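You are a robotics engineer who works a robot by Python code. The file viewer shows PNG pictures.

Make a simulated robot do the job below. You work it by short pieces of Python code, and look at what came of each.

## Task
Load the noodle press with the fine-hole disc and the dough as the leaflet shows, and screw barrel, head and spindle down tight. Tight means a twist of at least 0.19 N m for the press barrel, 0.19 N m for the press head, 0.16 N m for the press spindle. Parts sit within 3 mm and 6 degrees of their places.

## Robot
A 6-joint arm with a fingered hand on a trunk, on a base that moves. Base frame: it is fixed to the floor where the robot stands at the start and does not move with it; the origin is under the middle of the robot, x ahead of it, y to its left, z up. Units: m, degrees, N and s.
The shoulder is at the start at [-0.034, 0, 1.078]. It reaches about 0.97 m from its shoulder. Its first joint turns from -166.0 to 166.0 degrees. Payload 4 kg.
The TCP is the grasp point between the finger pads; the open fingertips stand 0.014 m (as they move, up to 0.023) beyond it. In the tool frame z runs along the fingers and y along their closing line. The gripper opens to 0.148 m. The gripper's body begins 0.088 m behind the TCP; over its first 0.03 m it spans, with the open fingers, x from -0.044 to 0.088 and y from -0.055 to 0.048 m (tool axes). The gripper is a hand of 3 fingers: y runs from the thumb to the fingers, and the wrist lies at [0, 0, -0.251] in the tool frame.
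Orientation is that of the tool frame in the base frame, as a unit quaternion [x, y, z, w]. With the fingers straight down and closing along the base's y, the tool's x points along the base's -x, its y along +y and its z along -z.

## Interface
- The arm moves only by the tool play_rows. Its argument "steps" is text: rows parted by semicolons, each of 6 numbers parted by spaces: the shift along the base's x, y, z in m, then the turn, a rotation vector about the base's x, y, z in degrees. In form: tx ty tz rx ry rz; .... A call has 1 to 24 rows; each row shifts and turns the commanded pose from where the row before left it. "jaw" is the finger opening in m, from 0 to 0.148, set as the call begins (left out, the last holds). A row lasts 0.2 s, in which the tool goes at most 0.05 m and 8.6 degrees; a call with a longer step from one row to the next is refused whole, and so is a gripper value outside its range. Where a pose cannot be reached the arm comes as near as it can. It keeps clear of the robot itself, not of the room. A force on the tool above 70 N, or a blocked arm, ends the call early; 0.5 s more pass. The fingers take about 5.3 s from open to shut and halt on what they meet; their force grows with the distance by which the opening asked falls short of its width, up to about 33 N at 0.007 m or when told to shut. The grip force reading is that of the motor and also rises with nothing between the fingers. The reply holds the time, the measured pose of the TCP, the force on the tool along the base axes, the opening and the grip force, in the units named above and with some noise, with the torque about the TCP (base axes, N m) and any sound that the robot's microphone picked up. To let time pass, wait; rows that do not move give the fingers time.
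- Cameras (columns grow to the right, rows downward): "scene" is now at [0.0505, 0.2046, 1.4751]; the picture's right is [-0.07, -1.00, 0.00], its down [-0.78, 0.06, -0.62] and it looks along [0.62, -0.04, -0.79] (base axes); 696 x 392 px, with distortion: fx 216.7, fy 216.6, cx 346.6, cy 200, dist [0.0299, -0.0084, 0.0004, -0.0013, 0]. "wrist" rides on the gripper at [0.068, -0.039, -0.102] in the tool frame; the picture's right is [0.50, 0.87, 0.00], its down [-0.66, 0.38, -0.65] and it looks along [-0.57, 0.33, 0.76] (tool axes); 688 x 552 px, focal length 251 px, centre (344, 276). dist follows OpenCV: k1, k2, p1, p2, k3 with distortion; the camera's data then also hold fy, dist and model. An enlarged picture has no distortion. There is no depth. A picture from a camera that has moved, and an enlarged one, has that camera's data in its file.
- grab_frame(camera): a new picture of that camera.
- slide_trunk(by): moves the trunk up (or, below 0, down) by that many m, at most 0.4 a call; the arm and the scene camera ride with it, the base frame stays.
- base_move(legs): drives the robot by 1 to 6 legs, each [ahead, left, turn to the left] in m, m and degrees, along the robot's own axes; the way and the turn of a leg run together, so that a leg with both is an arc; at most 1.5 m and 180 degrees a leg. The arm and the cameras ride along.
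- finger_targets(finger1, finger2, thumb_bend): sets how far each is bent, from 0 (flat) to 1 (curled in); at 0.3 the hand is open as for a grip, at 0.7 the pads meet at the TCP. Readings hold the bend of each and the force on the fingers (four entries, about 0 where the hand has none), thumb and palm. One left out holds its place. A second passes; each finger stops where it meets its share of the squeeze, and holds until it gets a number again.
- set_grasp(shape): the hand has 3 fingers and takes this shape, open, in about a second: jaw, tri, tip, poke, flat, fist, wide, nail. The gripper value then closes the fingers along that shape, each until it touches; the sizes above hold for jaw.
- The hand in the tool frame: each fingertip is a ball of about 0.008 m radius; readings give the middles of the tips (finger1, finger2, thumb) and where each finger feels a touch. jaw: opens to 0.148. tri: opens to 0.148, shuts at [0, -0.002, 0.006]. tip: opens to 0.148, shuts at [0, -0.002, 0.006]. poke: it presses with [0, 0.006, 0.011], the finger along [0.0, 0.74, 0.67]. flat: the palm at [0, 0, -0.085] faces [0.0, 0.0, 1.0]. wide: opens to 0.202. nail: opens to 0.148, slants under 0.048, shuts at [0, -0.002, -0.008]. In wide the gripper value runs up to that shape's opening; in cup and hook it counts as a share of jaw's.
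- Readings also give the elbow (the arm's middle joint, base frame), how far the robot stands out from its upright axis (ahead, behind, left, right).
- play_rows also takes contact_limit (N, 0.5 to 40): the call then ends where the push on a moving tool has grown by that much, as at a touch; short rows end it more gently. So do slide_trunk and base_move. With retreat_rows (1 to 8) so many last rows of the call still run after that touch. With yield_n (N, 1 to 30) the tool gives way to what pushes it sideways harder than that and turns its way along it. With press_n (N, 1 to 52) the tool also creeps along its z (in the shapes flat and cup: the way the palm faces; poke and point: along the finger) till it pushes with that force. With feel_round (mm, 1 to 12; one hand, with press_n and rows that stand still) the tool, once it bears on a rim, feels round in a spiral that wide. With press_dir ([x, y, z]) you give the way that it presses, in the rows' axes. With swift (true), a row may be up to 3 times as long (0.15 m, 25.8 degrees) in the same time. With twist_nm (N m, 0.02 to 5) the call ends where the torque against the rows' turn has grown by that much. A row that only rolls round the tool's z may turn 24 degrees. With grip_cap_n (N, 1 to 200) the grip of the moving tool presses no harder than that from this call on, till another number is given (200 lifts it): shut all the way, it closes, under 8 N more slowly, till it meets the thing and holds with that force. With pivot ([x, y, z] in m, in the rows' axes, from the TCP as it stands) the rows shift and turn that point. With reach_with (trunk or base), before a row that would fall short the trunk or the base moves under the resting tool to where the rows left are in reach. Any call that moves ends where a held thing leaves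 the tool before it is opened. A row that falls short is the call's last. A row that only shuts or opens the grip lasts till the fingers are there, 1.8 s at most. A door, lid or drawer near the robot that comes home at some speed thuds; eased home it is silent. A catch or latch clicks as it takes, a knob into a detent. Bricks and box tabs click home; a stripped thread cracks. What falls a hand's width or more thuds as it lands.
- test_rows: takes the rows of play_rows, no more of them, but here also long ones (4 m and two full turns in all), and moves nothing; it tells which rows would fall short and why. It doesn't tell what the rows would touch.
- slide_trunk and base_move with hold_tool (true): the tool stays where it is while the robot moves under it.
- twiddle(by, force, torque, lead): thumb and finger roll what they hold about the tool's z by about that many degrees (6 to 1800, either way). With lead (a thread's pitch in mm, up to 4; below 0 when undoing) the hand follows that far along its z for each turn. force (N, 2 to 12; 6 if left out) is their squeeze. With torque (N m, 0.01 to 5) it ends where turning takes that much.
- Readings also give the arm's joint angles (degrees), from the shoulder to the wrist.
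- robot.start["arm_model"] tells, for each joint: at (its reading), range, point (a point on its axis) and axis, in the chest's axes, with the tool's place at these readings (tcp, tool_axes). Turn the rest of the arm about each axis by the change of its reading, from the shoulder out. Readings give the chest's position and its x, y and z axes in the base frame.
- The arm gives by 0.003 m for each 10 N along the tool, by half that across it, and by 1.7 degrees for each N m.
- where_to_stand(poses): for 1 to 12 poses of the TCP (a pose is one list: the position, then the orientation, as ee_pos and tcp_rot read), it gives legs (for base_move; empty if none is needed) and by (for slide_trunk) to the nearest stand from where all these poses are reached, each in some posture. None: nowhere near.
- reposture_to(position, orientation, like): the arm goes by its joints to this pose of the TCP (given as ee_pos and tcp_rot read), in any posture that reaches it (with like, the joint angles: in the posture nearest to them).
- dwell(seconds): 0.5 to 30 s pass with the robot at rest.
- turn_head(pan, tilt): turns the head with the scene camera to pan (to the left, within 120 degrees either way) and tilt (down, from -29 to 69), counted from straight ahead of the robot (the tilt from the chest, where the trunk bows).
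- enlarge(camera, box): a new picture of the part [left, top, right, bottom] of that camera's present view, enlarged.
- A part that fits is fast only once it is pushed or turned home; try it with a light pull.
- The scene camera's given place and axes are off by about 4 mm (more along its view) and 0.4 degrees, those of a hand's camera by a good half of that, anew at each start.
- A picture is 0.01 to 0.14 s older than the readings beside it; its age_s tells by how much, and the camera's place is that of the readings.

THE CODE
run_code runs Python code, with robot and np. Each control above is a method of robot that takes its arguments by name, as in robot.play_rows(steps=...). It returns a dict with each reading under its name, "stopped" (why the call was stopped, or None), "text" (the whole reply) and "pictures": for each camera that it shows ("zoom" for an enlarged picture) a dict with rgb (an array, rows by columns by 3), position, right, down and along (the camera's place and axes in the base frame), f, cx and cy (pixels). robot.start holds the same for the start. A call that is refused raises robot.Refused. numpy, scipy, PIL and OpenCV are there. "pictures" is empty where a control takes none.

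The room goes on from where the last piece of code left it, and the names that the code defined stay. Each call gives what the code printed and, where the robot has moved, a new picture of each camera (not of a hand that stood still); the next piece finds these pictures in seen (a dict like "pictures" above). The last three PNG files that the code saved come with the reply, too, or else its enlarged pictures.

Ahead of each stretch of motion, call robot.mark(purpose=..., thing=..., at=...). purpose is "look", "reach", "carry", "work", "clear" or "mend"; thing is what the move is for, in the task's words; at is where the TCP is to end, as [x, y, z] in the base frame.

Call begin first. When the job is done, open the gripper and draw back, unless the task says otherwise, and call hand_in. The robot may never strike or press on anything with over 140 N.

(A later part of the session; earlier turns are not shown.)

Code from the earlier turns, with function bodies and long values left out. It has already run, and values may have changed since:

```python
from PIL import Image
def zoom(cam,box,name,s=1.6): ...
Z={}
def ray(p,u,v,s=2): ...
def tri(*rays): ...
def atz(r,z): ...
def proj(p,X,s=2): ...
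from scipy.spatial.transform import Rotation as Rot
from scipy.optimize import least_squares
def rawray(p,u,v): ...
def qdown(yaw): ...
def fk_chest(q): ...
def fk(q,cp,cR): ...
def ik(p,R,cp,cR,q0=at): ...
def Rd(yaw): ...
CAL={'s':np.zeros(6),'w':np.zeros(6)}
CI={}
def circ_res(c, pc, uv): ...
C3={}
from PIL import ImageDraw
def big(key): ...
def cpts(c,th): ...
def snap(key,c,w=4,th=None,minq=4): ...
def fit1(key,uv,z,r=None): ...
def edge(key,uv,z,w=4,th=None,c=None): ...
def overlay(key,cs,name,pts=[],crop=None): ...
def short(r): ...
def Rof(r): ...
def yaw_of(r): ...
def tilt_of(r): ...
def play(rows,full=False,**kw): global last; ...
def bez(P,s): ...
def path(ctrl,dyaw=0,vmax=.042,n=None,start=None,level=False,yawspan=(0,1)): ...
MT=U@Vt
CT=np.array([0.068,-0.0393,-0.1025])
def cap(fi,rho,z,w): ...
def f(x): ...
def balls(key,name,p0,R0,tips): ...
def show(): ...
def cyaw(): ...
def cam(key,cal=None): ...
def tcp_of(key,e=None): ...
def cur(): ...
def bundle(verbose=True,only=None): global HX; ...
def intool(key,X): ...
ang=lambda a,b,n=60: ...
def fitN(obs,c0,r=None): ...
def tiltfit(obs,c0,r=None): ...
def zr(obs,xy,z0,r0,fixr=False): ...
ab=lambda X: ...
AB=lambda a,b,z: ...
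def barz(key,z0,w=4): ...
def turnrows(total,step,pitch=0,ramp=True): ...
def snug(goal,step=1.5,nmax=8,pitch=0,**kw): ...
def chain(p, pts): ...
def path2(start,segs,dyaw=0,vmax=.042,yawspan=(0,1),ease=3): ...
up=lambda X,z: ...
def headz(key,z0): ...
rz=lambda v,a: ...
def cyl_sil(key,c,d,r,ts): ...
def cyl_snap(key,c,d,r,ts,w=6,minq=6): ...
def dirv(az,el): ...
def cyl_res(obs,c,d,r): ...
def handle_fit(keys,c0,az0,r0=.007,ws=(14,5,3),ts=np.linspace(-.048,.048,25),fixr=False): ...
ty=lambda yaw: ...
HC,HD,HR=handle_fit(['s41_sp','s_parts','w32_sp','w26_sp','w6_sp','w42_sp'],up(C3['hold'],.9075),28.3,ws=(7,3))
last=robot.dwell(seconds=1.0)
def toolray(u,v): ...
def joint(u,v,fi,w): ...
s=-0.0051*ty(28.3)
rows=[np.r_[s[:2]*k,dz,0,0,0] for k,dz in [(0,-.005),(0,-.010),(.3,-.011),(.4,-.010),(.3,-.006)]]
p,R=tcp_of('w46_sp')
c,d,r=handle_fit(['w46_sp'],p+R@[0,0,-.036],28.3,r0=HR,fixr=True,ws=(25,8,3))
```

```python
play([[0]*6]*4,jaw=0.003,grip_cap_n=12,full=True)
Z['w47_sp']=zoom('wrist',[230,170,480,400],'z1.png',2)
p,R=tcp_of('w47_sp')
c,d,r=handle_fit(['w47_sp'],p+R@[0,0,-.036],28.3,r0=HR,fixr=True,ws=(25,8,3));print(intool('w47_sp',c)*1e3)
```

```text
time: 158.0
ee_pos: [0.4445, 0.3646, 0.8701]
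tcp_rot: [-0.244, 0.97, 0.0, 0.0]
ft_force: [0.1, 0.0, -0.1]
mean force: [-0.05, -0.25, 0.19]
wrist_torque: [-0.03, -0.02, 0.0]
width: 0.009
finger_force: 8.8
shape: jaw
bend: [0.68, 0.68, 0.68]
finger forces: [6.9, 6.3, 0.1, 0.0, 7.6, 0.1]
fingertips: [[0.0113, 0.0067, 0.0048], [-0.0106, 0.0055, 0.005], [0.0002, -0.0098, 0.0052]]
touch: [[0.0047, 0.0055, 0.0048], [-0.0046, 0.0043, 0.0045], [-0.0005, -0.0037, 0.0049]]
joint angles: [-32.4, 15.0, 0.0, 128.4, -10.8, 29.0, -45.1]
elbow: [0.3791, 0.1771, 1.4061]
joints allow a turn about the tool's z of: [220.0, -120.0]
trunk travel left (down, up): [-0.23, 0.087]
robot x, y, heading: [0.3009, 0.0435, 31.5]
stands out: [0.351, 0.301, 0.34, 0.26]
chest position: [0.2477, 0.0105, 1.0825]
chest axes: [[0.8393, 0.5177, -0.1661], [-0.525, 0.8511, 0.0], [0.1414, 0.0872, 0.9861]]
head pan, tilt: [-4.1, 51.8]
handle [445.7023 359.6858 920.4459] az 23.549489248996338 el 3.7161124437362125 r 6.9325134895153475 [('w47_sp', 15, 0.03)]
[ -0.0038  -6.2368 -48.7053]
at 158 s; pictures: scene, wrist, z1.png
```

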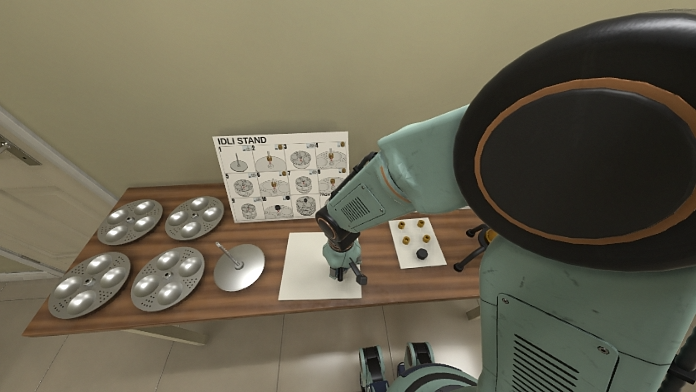

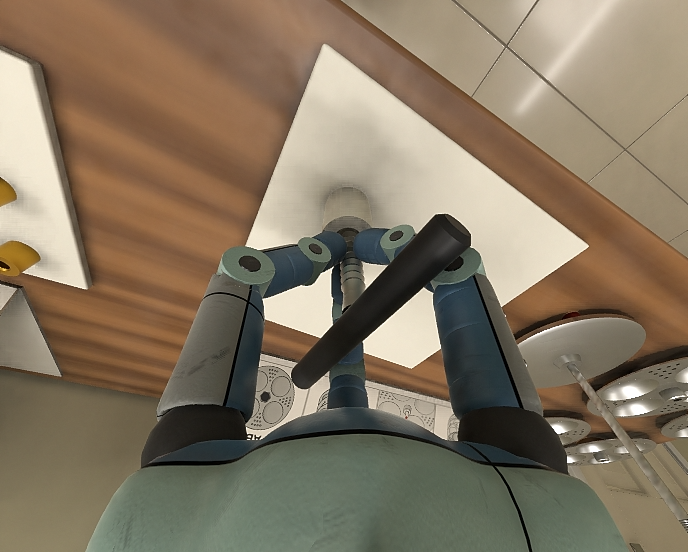

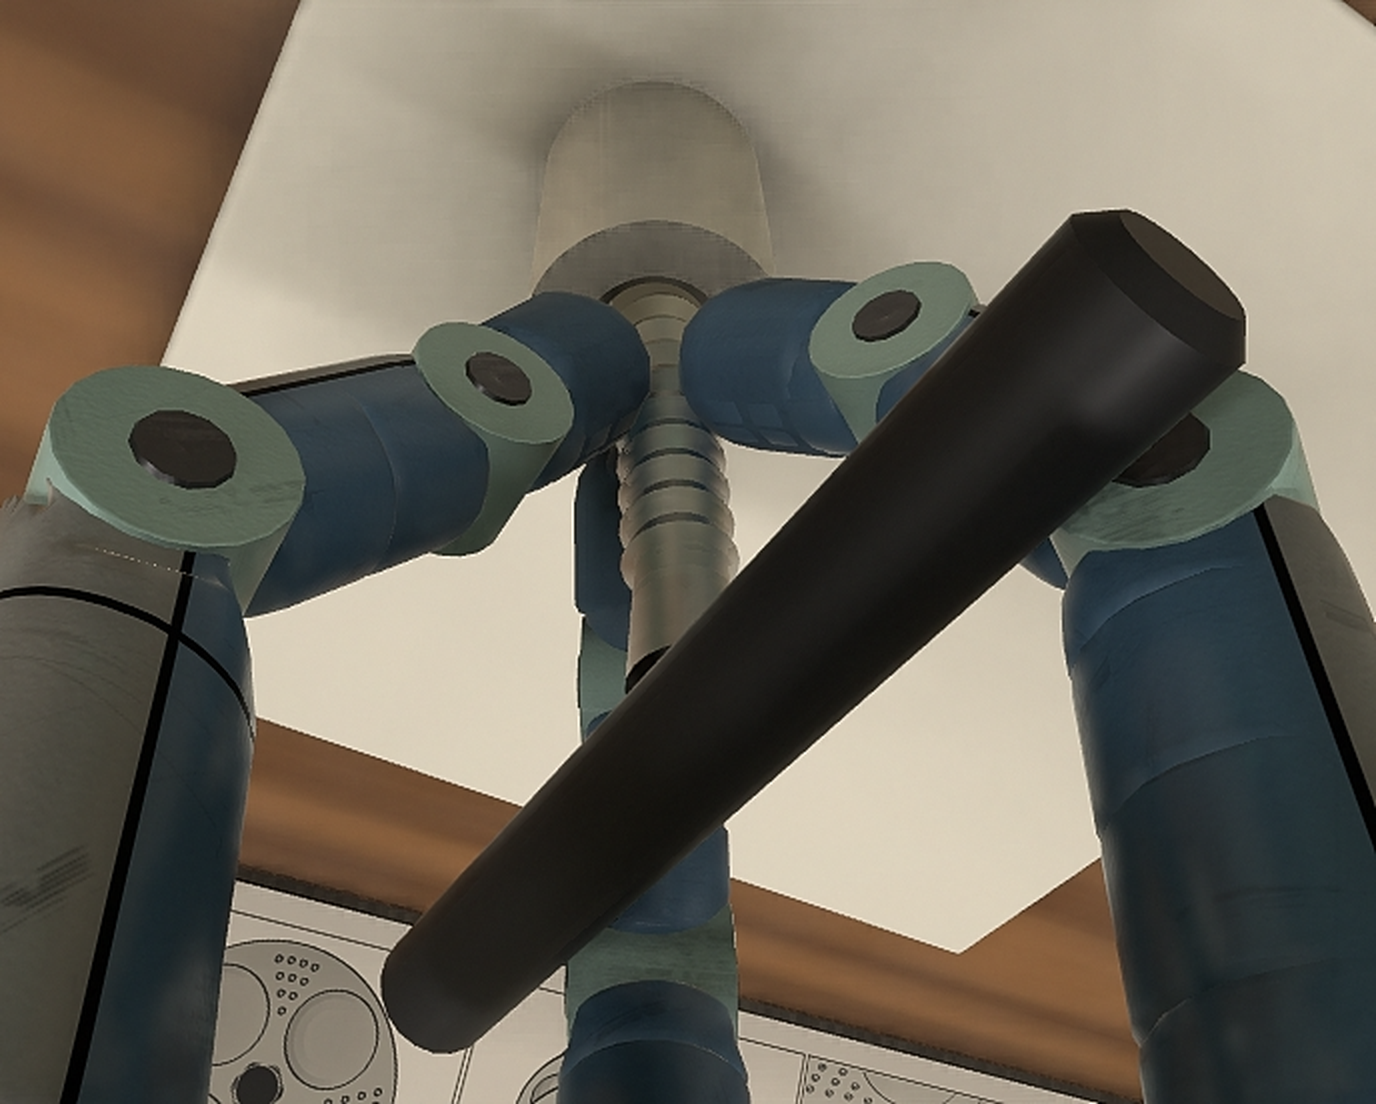

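```python
robot.mark(purpose="carry",thing="press spindle",at=[0.6995,0.0,1.09])
play([[0,0,z,0,0,0] for z in (.004,.008,.010,.012,.012,.012,.008,.004)],full=True);show()
Z['w48_sp']=zoom('wrist',[230,140,490,400],'z1.png',2)
Z['w48_tip']=zoom('wrist',[295,135,400,235],'z2.png',2)
Z['s48_sp']=zoom('scene',[290,220,390,300],'z3.png',2)
```

```text
time: 159.9
ee_pos: [0.4439, 0.3652, 0.9403]
tcp_rot: [-0.244, 0.97, 0.0, 0.0]
ft_force: [-0.2, 0.1, -1.2]
wrist_torque: [0.01, -0.01, 0.0]
width: 0.009
finger_force: 11.6
shape: jaw
bend: [0.68, 0.69, 0.68]
finger forces: [9.6, 9.3, 0.0, 0.1, 9.5, 0.0]
fingertips: [[0.0113, 0.0067, 0.0048], [-0.0109, 0.0058, 0.0046], [0.0002, -0.0098, 0.0052]]
touch: [[0.0055, 0.0041, 0.0049], [-0.005, 0.0029, 0.0058], [0.0001, -0.0043, 0.0052]]
joint angles: [-33.4, 6.1, 0.0, 125.8, -8.2, 40.3, -47.3]
elbow: [0.3565, 0.1259, 1.4339]
joints allow a turn about the tool's z of: [220.0, -120.0]
trunk travel left (down, up): [-0.23, 0.087]
robot x, y, heading: [0.3009, 0.0435, 31.5]
stands out: [0.35, 0.301, 0.34, 0.26]
chest position: [0.2476, 0.0105, 1.0825]
chest axes: [[0.8393, 0.5177, -0.1661], [-0.525, 0.8511, 0.0], [0.1413, 0.0872, 0.9861]]
head pan, tilt: [-4.1, 51.8]
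tcp [442.99 365.56 941.27] yaw 28.28 tilt [0.07 0.01]
at 160 s; pictures: scene, wrist, z1.png, z2.png, z3.png
```

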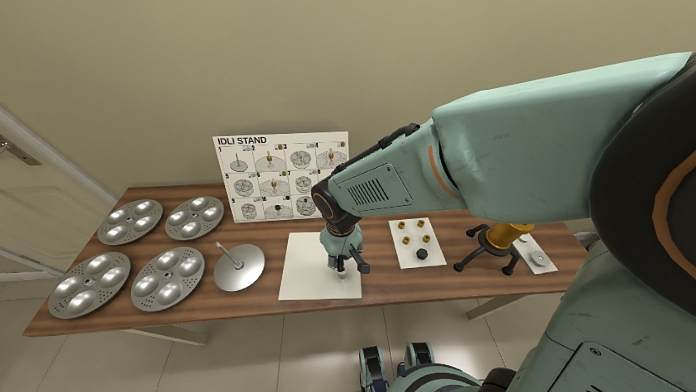

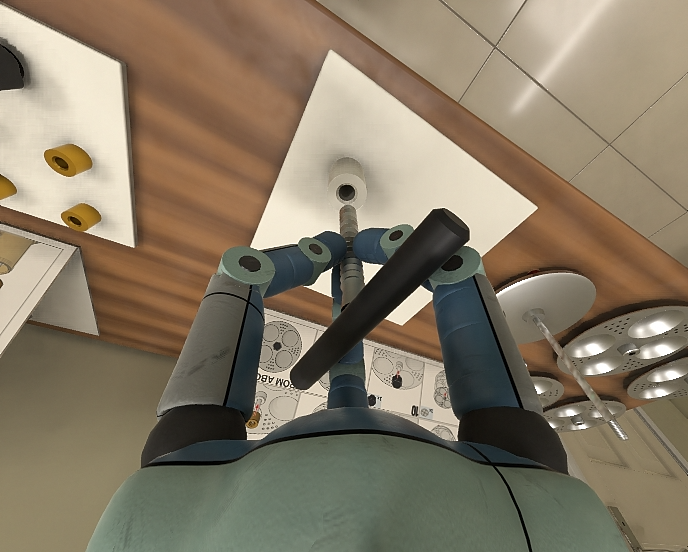

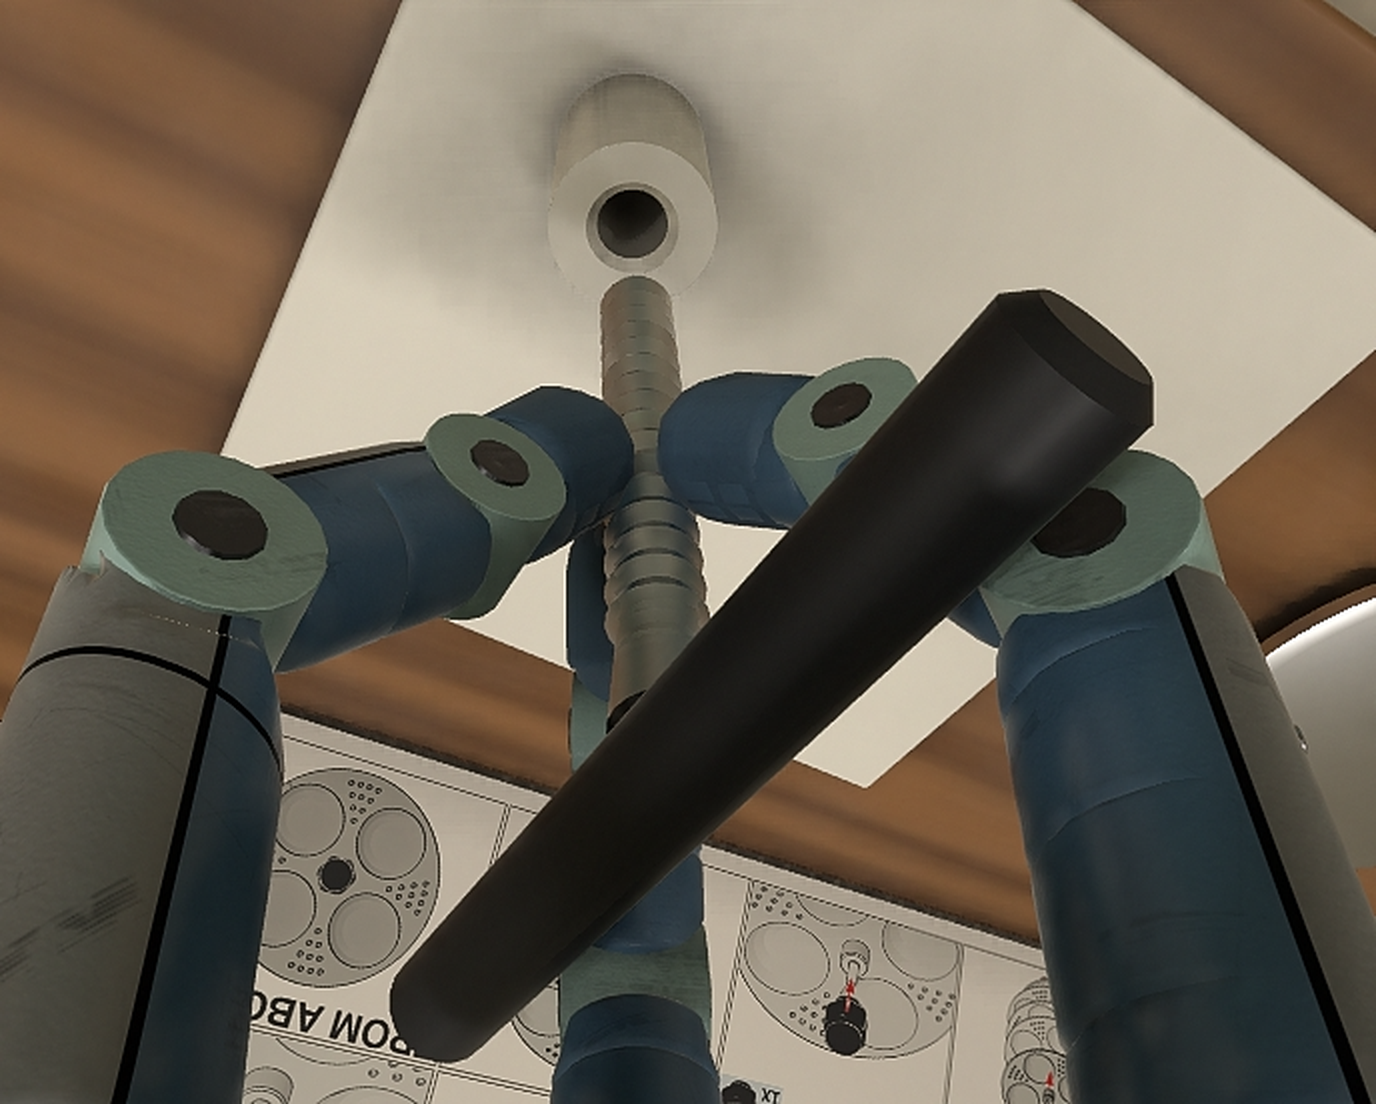

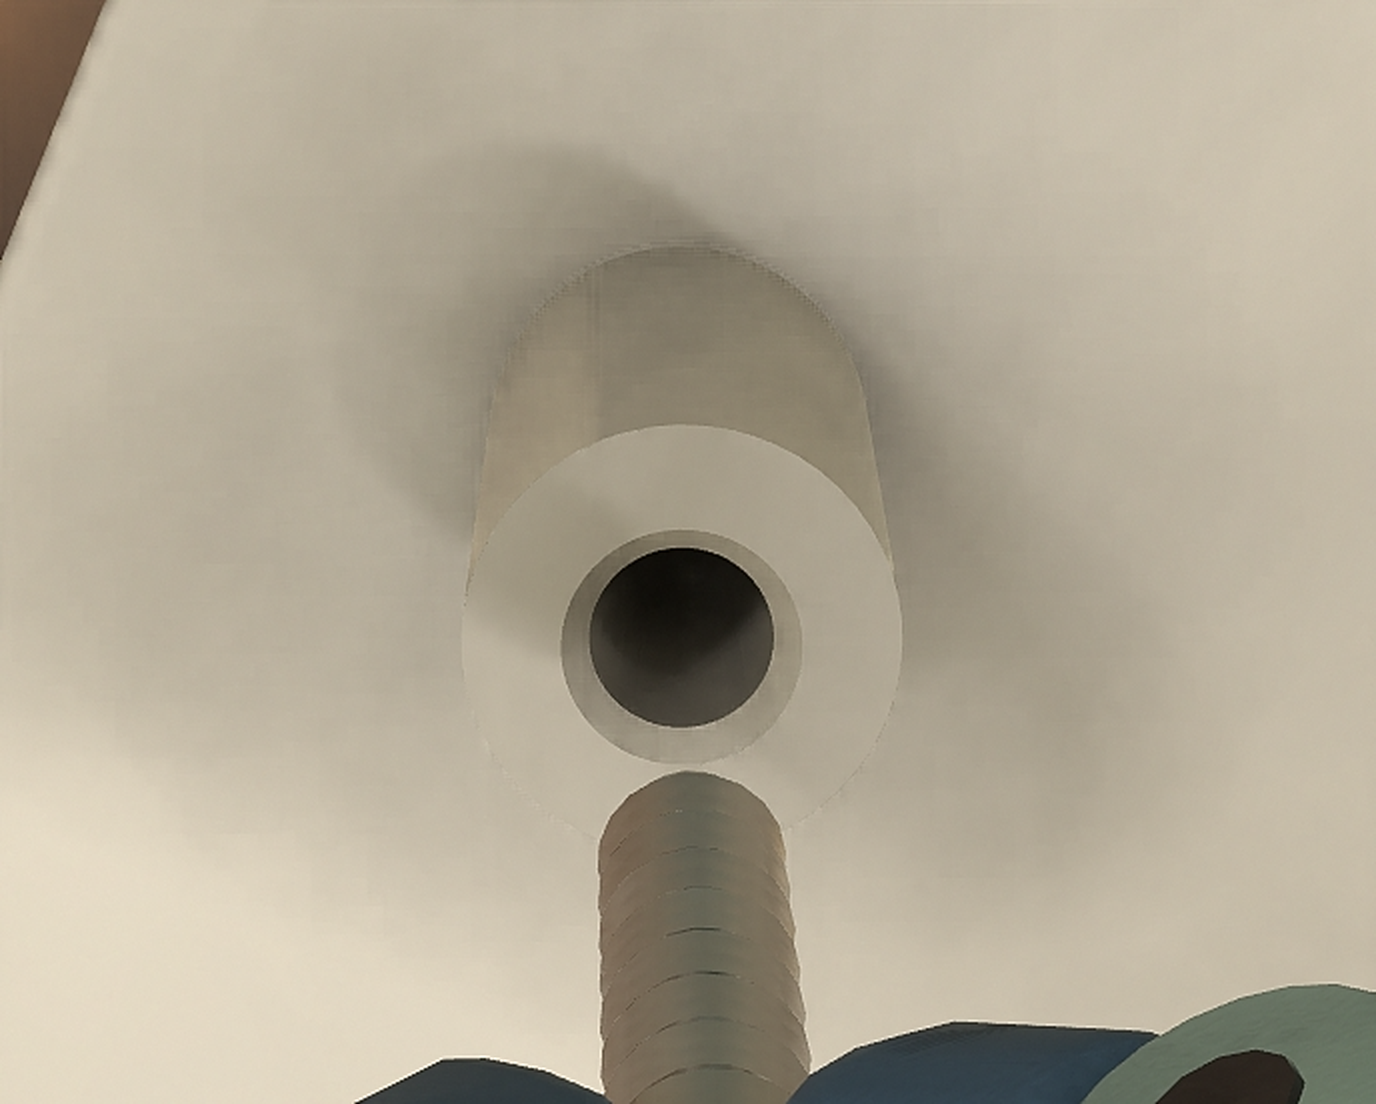

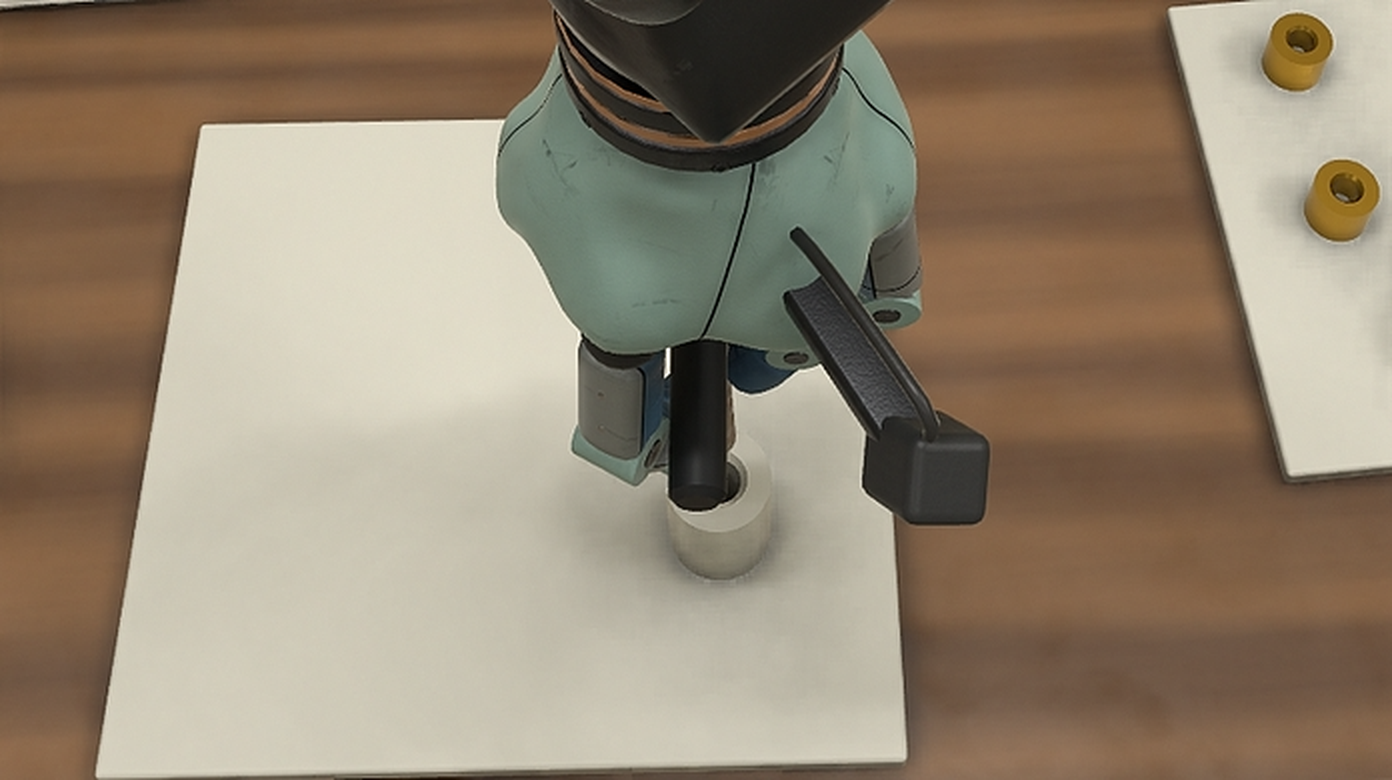

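```python
p=np.array([.4433,.3647,.9412]);AX=np.array([.6996,-.0002])
rows=path2(p,[[up(p,1.10),up(AX,1.24),up(AX,1.116)]],dyaw=57-28.3,yawspan=(.1,.9),ease=4,vmax=.033)
for q in np.cumsum(rows,0): print(ab(q[:3]+p),q[5])
play(rows);show()
Z['w49_sp']=zoom('wrist',[230,140,490,400],'z1.png',2)
Z['w49_tip']=zoom('wrist',[290,125,405,245],'z2.png',2)
Z['s49_sp']=zoom('scene',[490,165,600,235],'z3.png',2)
```

```text
[0.5688 0.077  0.949 ] 0.0
[0.569  0.0743 0.9643] 0.0
[0.5695 0.0659 0.9861] 0.0
[0.5705 0.049  1.0123] 1.395138888888889
[0.5717 0.028  1.0353] 3.3881944444444443
[0.5731 0.0044 1.0556] 5.381249999999999
[ 0.5746 -0.0209  1.0738] 7.374305555555556
[ 0.5762 -0.0474  1.0901] 9.367361111111109
[ 0.5778 -0.0748  1.1048] 11.360416666666666
[ 0.5795 -0.1031  1.118 ] 13.353472222222223
[ 0.5812 -0.1319  1.1298] 15.346527777777776
[ 0.5829 -0.1613  1.1401] 17.339583333333334
[ 0.5847 -0.1911  1.1489] 19.332638888888887
[ 0.5865 -0.2215  1.156 ] 21.32569444444444
[ 0.5883 -0.2522  1.1611] 23.318749999999998
[ 0.5901 -0.2832  1.1635] 25.311805555555555
[ 0.592  -0.3143  1.1619] 27.304861111111112
[ 0.5937 -0.344   1.1532] 28.7
[ 0.5948 -0.3616  1.1382] 28.7
[ 0.5951 -0.3672  1.1238] 28.7
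[ 0.5951 -0.3678  1.116 ] 28.7
t 164.6 stop None pos [0.7006, 0.0013, 1.1163] yaw/tilt 56.72 [-0.16  0.05] F [0.5, 0.3, -1.4] T [-0.02, 0.0, 0.02] w 0.0091 ff 12.8 q7 -156.2
tcp [ 698.95    0.71 1115.46] yaw 56.72 tilt [-0.17  0.05]
at 165 s; pictures: scene, wrist, z1.png, z2.png, z3.png
```

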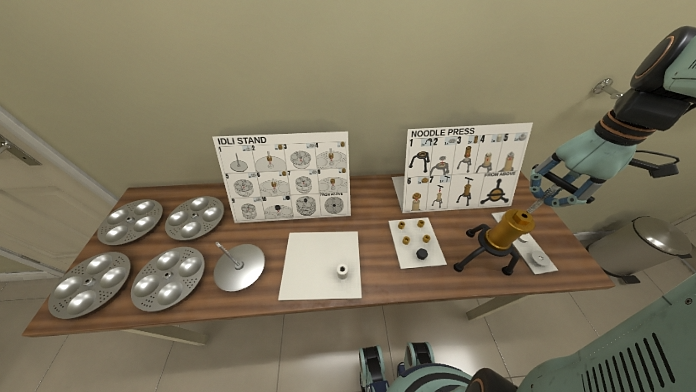

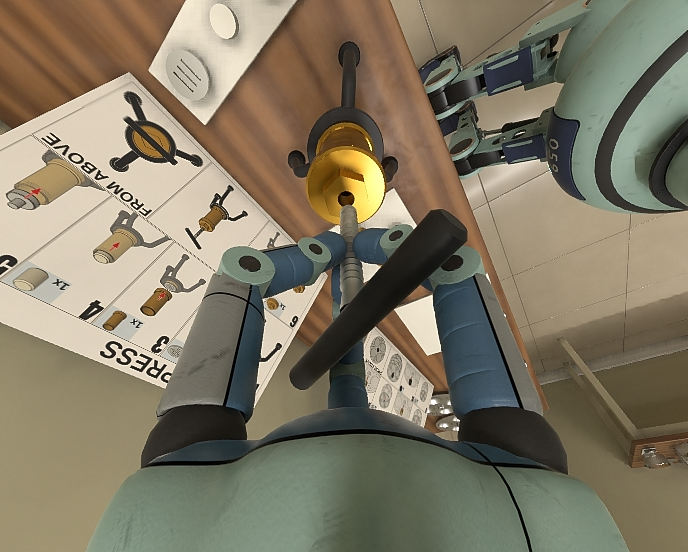

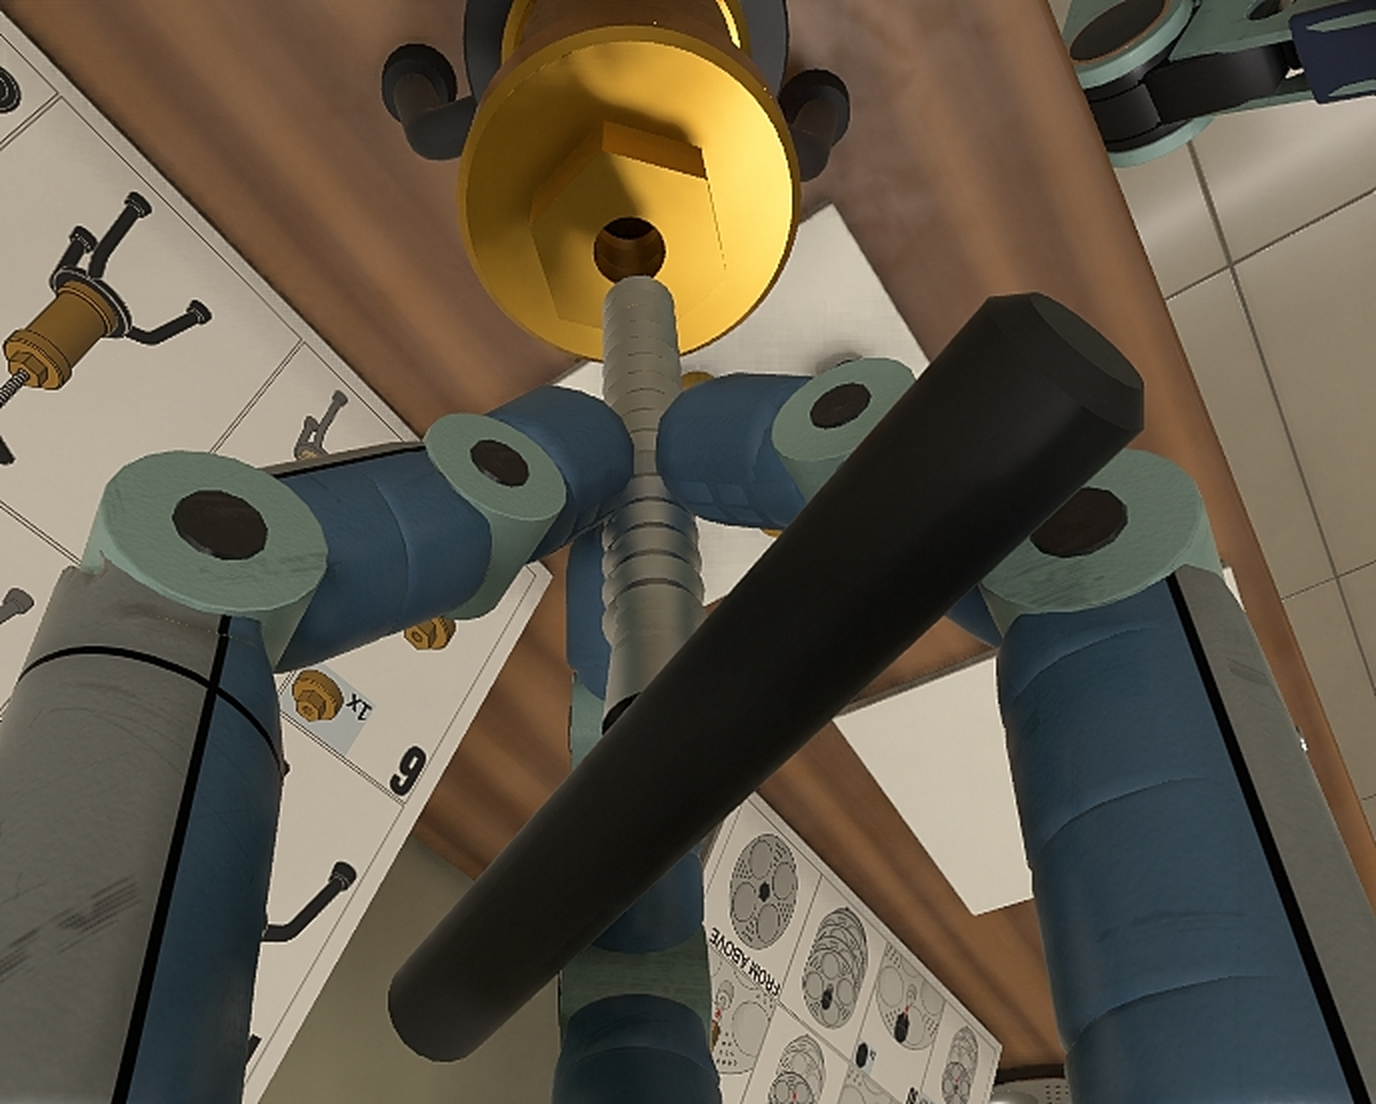

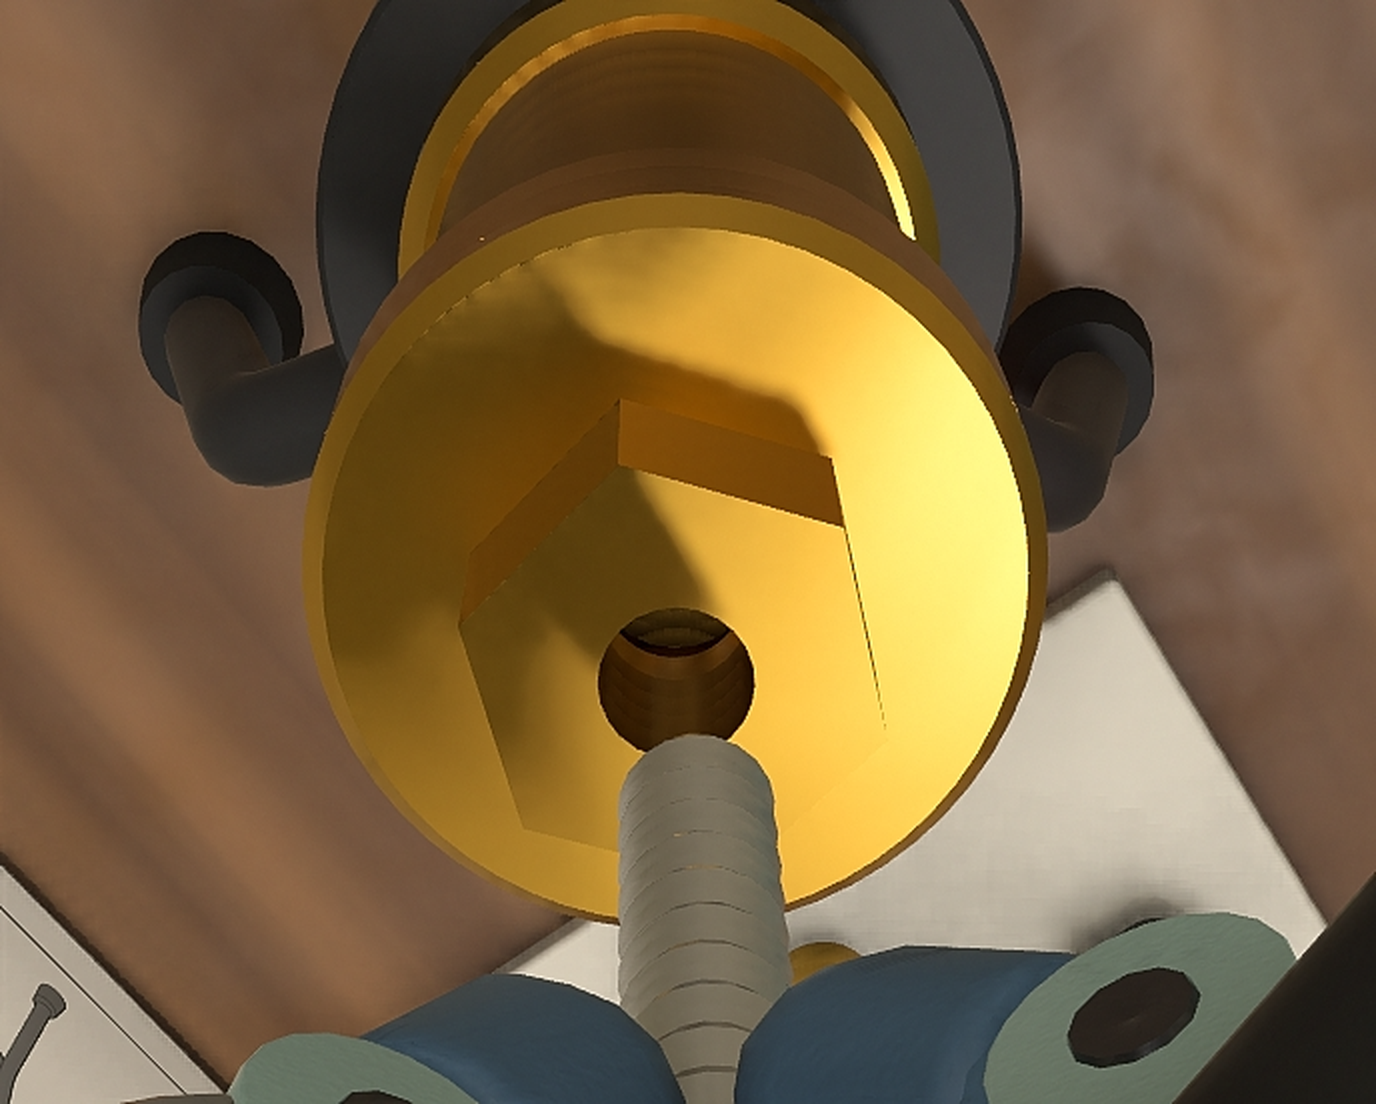

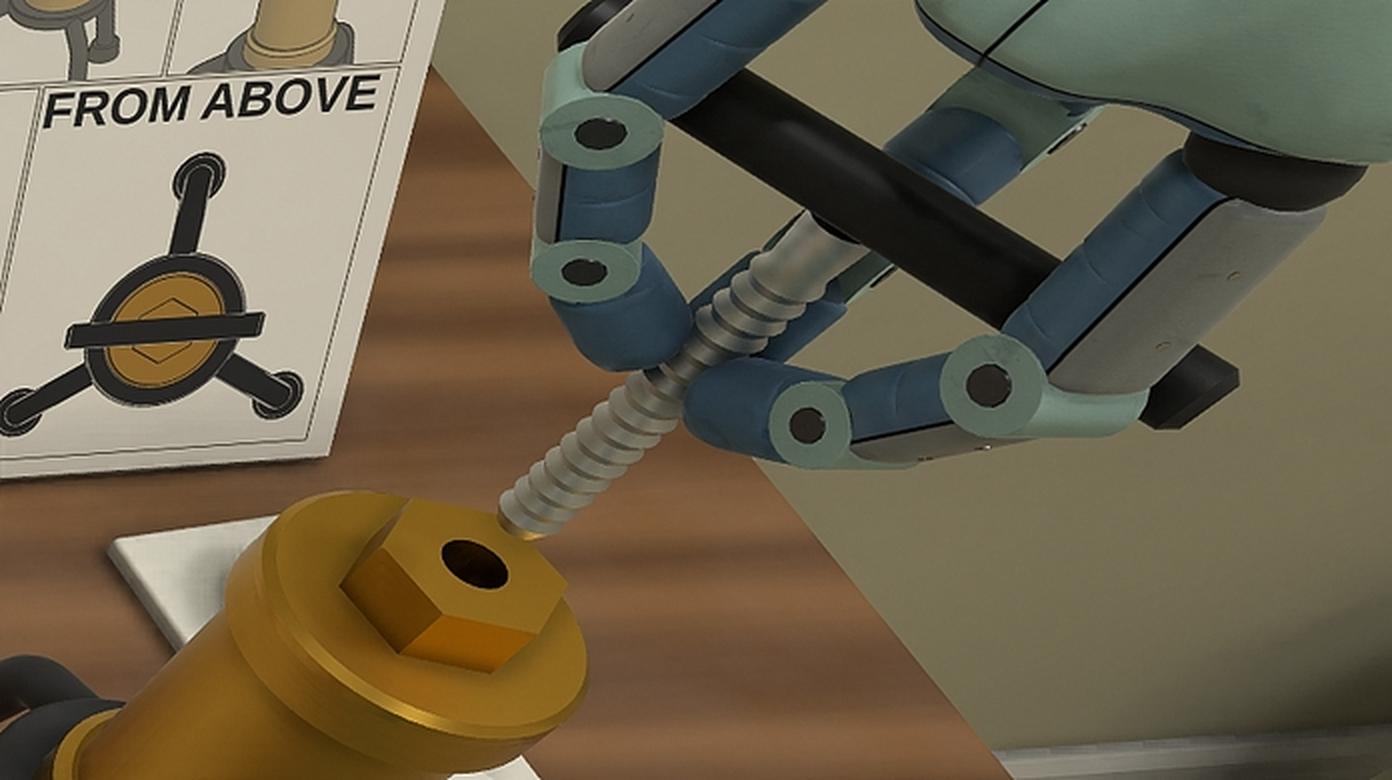

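```python
CI['holeF'].append(edge('w49_tip',[(598,685),(677,608),(755,683),(620,737)],1.0353,3,th=ang(267-125,267+125)))
CI['holeF'].append(edge('s49_sp',None,1.0353,4,c=C3['holeF']))
CI['headF'].append(edge('w49_tip',[(322,575),(678,227),(1029,570),(900,850),(450,851)],1.019,3))
CI['headF'].append(edge('s49_sp',None,1.019,3,c=C3['headF'],th=ang(50,260)))
CI['colF'].append(edge('w49_tip',[(399,260),(941,260),(470,70),(870,75)],.9219,4,th=np.r_[ang(267-85,267-30,30),ang(267+30,267+85,30)]))
bundle(only=['w49','s49','holeF','headF','colF'])
def shaft_fit(obs,z0,r=None):
    def g(x):
        d=np.array([x[2],x[3],1.]);return np.array([x[0],x[1],z0]),d/np.linalg.norm(d),r or x[4]
    s=least_squares(lambda x:cyl_res(obs,*g(x)),[AX[0]-.001,AX[1],0,0,.006],x_scale=1e-3,loss='soft_l1',f_scale=.15)
    c,d,rr=g(s.x);print('shaft',c*1e3,'lean',np.degrees(d[:2]),'r',rr*1e3,'res',np.round(s.fun,2));return c,d,rr
def shaft_show(key,c,d,r,name,crop,ts=np.linspace(-.004,.075,80),k=3):
    im=Image.fromarray(big(key).astype(np.uint8)).crop(crop);im=im.resize((im.width*k,im.height*k),Image.LANCZOS);dr=ImageDraw.Draw(im)
    for a in cyl_sil(key,c,d,r,ts):
        for q in a:
            q=(q+.5-crop[:2])*k-.5;dr.ellipse([q[0]-1,q[1]-1,q[0]+1,q[1]+1],fill=(255,0,0))
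    im.save(name)
so=[('w49_tip',np.array([(618,812),(773,805),(618,880),(781,875),(617,950),(789,948),(617,988)],float)),
    ('w49_sp',np.array([(604,565),(702,562),(603,592),(705,588),(604,622)],float)),
    ('s49_sp',np.array([(501,494),(515,480),(530,466),(545,452),(560,437),(577,422),(594,406),(611,390),(732,276),(752,259),(557,531),(574,517),(591,502),(609,487),(627,471),(644,456),(662,441),(678,427),(786,331),(806,313),(826,296)],float))]
SC,SD,SR=shaft_fit(so,1.058)
shaft_show('s49_sp',SC,SD,SR,'z1.png',(430,230,880,600))
shaft_show('w49_tip',SC,SD,SR,'z2.png',(520,580,880,1020),k=2)
p,R=tcp_of('w49_sp');print(p,np.degrees(R[:2,2]))
c,d,r=handle_fit(['w49_sp','s49_sp'],SC+SD*(p[2]+.037-SC[2]),55,r0=HR,fixr=True,ws=(20,8,3),ts=np.linspace(-.025,.025,25));print(intool('w49_sp',c)*1e3)
o,e=ray(cam('s49_sp'),519,527);t=(SC[:2]-o[:2])@e[:2]/(e[:2]@e[:2]);print('tip z',(o+e*t))
```

```text
w49_tip [0.6991 0.0001 1.0353 0.0065] 60
s49_sp [ 0.6995 -0.0001  1.0353  0.0065] 90
w49_tip [0.6991 0.0008 1.019  0.0315] 32
s49_sp [ 0.6998 -0.0003  1.019   0.031 ] 54
w49_tip [0.699  0.0003 0.9219 0.0325] 60
scene [0.2807 0.3454 0.2965] [-0.7536  1.7376  1.8681] sd [0.6284 1.3576 1.6221]
wrist [ 0.2075 -0.0469 -0.0682] [-1.8181 -1.1702 -2.1369] tool [ 1.0669 -2.7154 -0.854 ] sd [0.0427 0.0441 0.0483] [0.2168 1.316  1.5186]
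s49 [ 0.0052  0.0104 -0.0045] [ 0.0369 -0.0328 -0.0347]
w49 [0.1756 0.0062 0.0247] [-0.6112 -0.3725  1.2241]
colF [699.54  -0.31 921.92  32.48] [0.3 0.2 0.3 0.3 0.3 0.3 0.2 0.4 0.7]
holeF [ 699.71   -0.48 1035.26    6.49] [0.7 0.3 0.9 0.3]
headF [ 699.58   -0.28 1019.59   31.05] [0.8 0.3 1.2 0.4]
hand [ 60.6686 -41.9796   8.5727  53.3219  -8.8395   8.0028] [0.2 0.4 0.4 0.7 0.3 0.5]
shaft [ 698.3817    0.7388 1058.    ] lean [-0.6862  0.6373] r 6.030871090674754 res [-0.16 -0.14 -0.13 -0.14 -0.04 -0.16 -0.03 -0.16 -0.27 -0.03 -0.26 -0.13 -0.14 -0.01  0.01  0.02  0.16  0.06  0.09  0.12  0.33  0.14 -0.15 -0.01 -0.01  0.1
  0.09  0.08  0.2   0.21  0.11  0.06  0.14]
[0.6995 0.0009 1.114 ] [-0.2058 -0.1208]
handle [ 697.6892    1.4782 1152.0774] az 56.44857817503596 el -0.3266048141746024 r 6.9325134895153475 [('w49_sp', 46, 0.12), ('s49_sp', 50, 0.04)]
[  0.6597   1.9513 -38.024 ]
tip z [0.698 0.    1.051]
at 165 s; pictures: z1.png, z2.png
```

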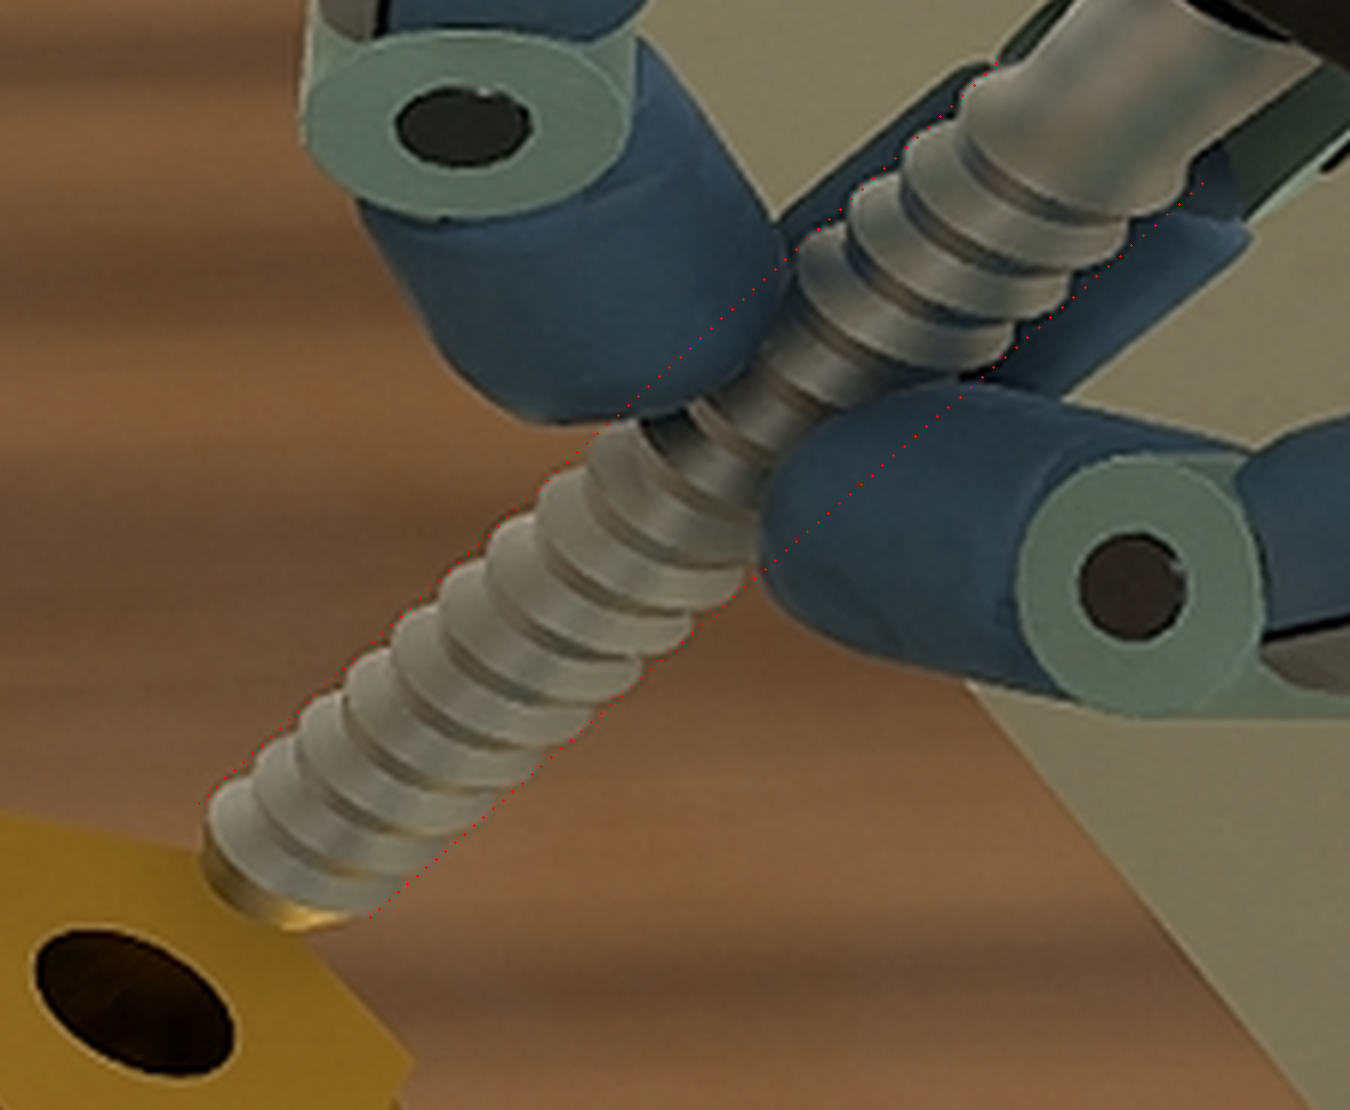

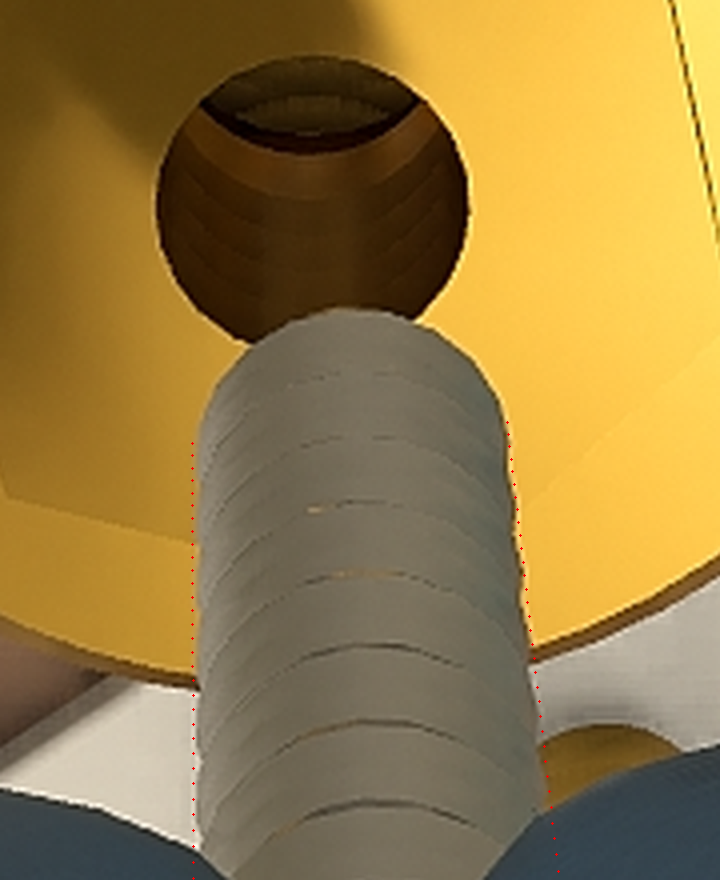

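```python
import inspect
Z['s50_a']=zoom('scene',[490,165,600,235],'z1.png',2)
Z['w50_a']=zoom('wrist',[290,125,405,245],'z2.png',2)
Z['w50_b']=zoom('wrist',[130,60,560,480],'z3.png',1.6)
print({k:[ (a,len(b)) for a,b in v] if isinstance(v,list) else v for k,v in CI.items() if k.endswith('F')})
print({k:v for k,v in C3.items() if k.endswith('F')})
```

```text
{'colF': [('w23_d', 59), ('s20_bar', 59), ('w25_d', 59), ('w29_p', 59), ('w34_h', 60), ('s34_h', 60), ('w31_p', 60), ('w41_h', 60), ('w49_tip', 60)], 'holeF': [('w41_h', 90), ('s41_h', 90), ('w49_tip', 60), ('s49_sp', 90)], 'headF': [('w41_h', 56), ('s41_h', 56), ('w49_tip', 32), ('s49_sp', 54)]}
{'colF': array([ 0.6995, -0.0003,  0.9219,  0.0325]), 'holeF': array([ 0.6997, -0.0005,  1.0353,  0.0065]), 'headF': array([ 0.6996, -0.0003,  1.0196,  0.031 ])}
at 165 s; pictures: z1.png, z2.png, z3.png
```

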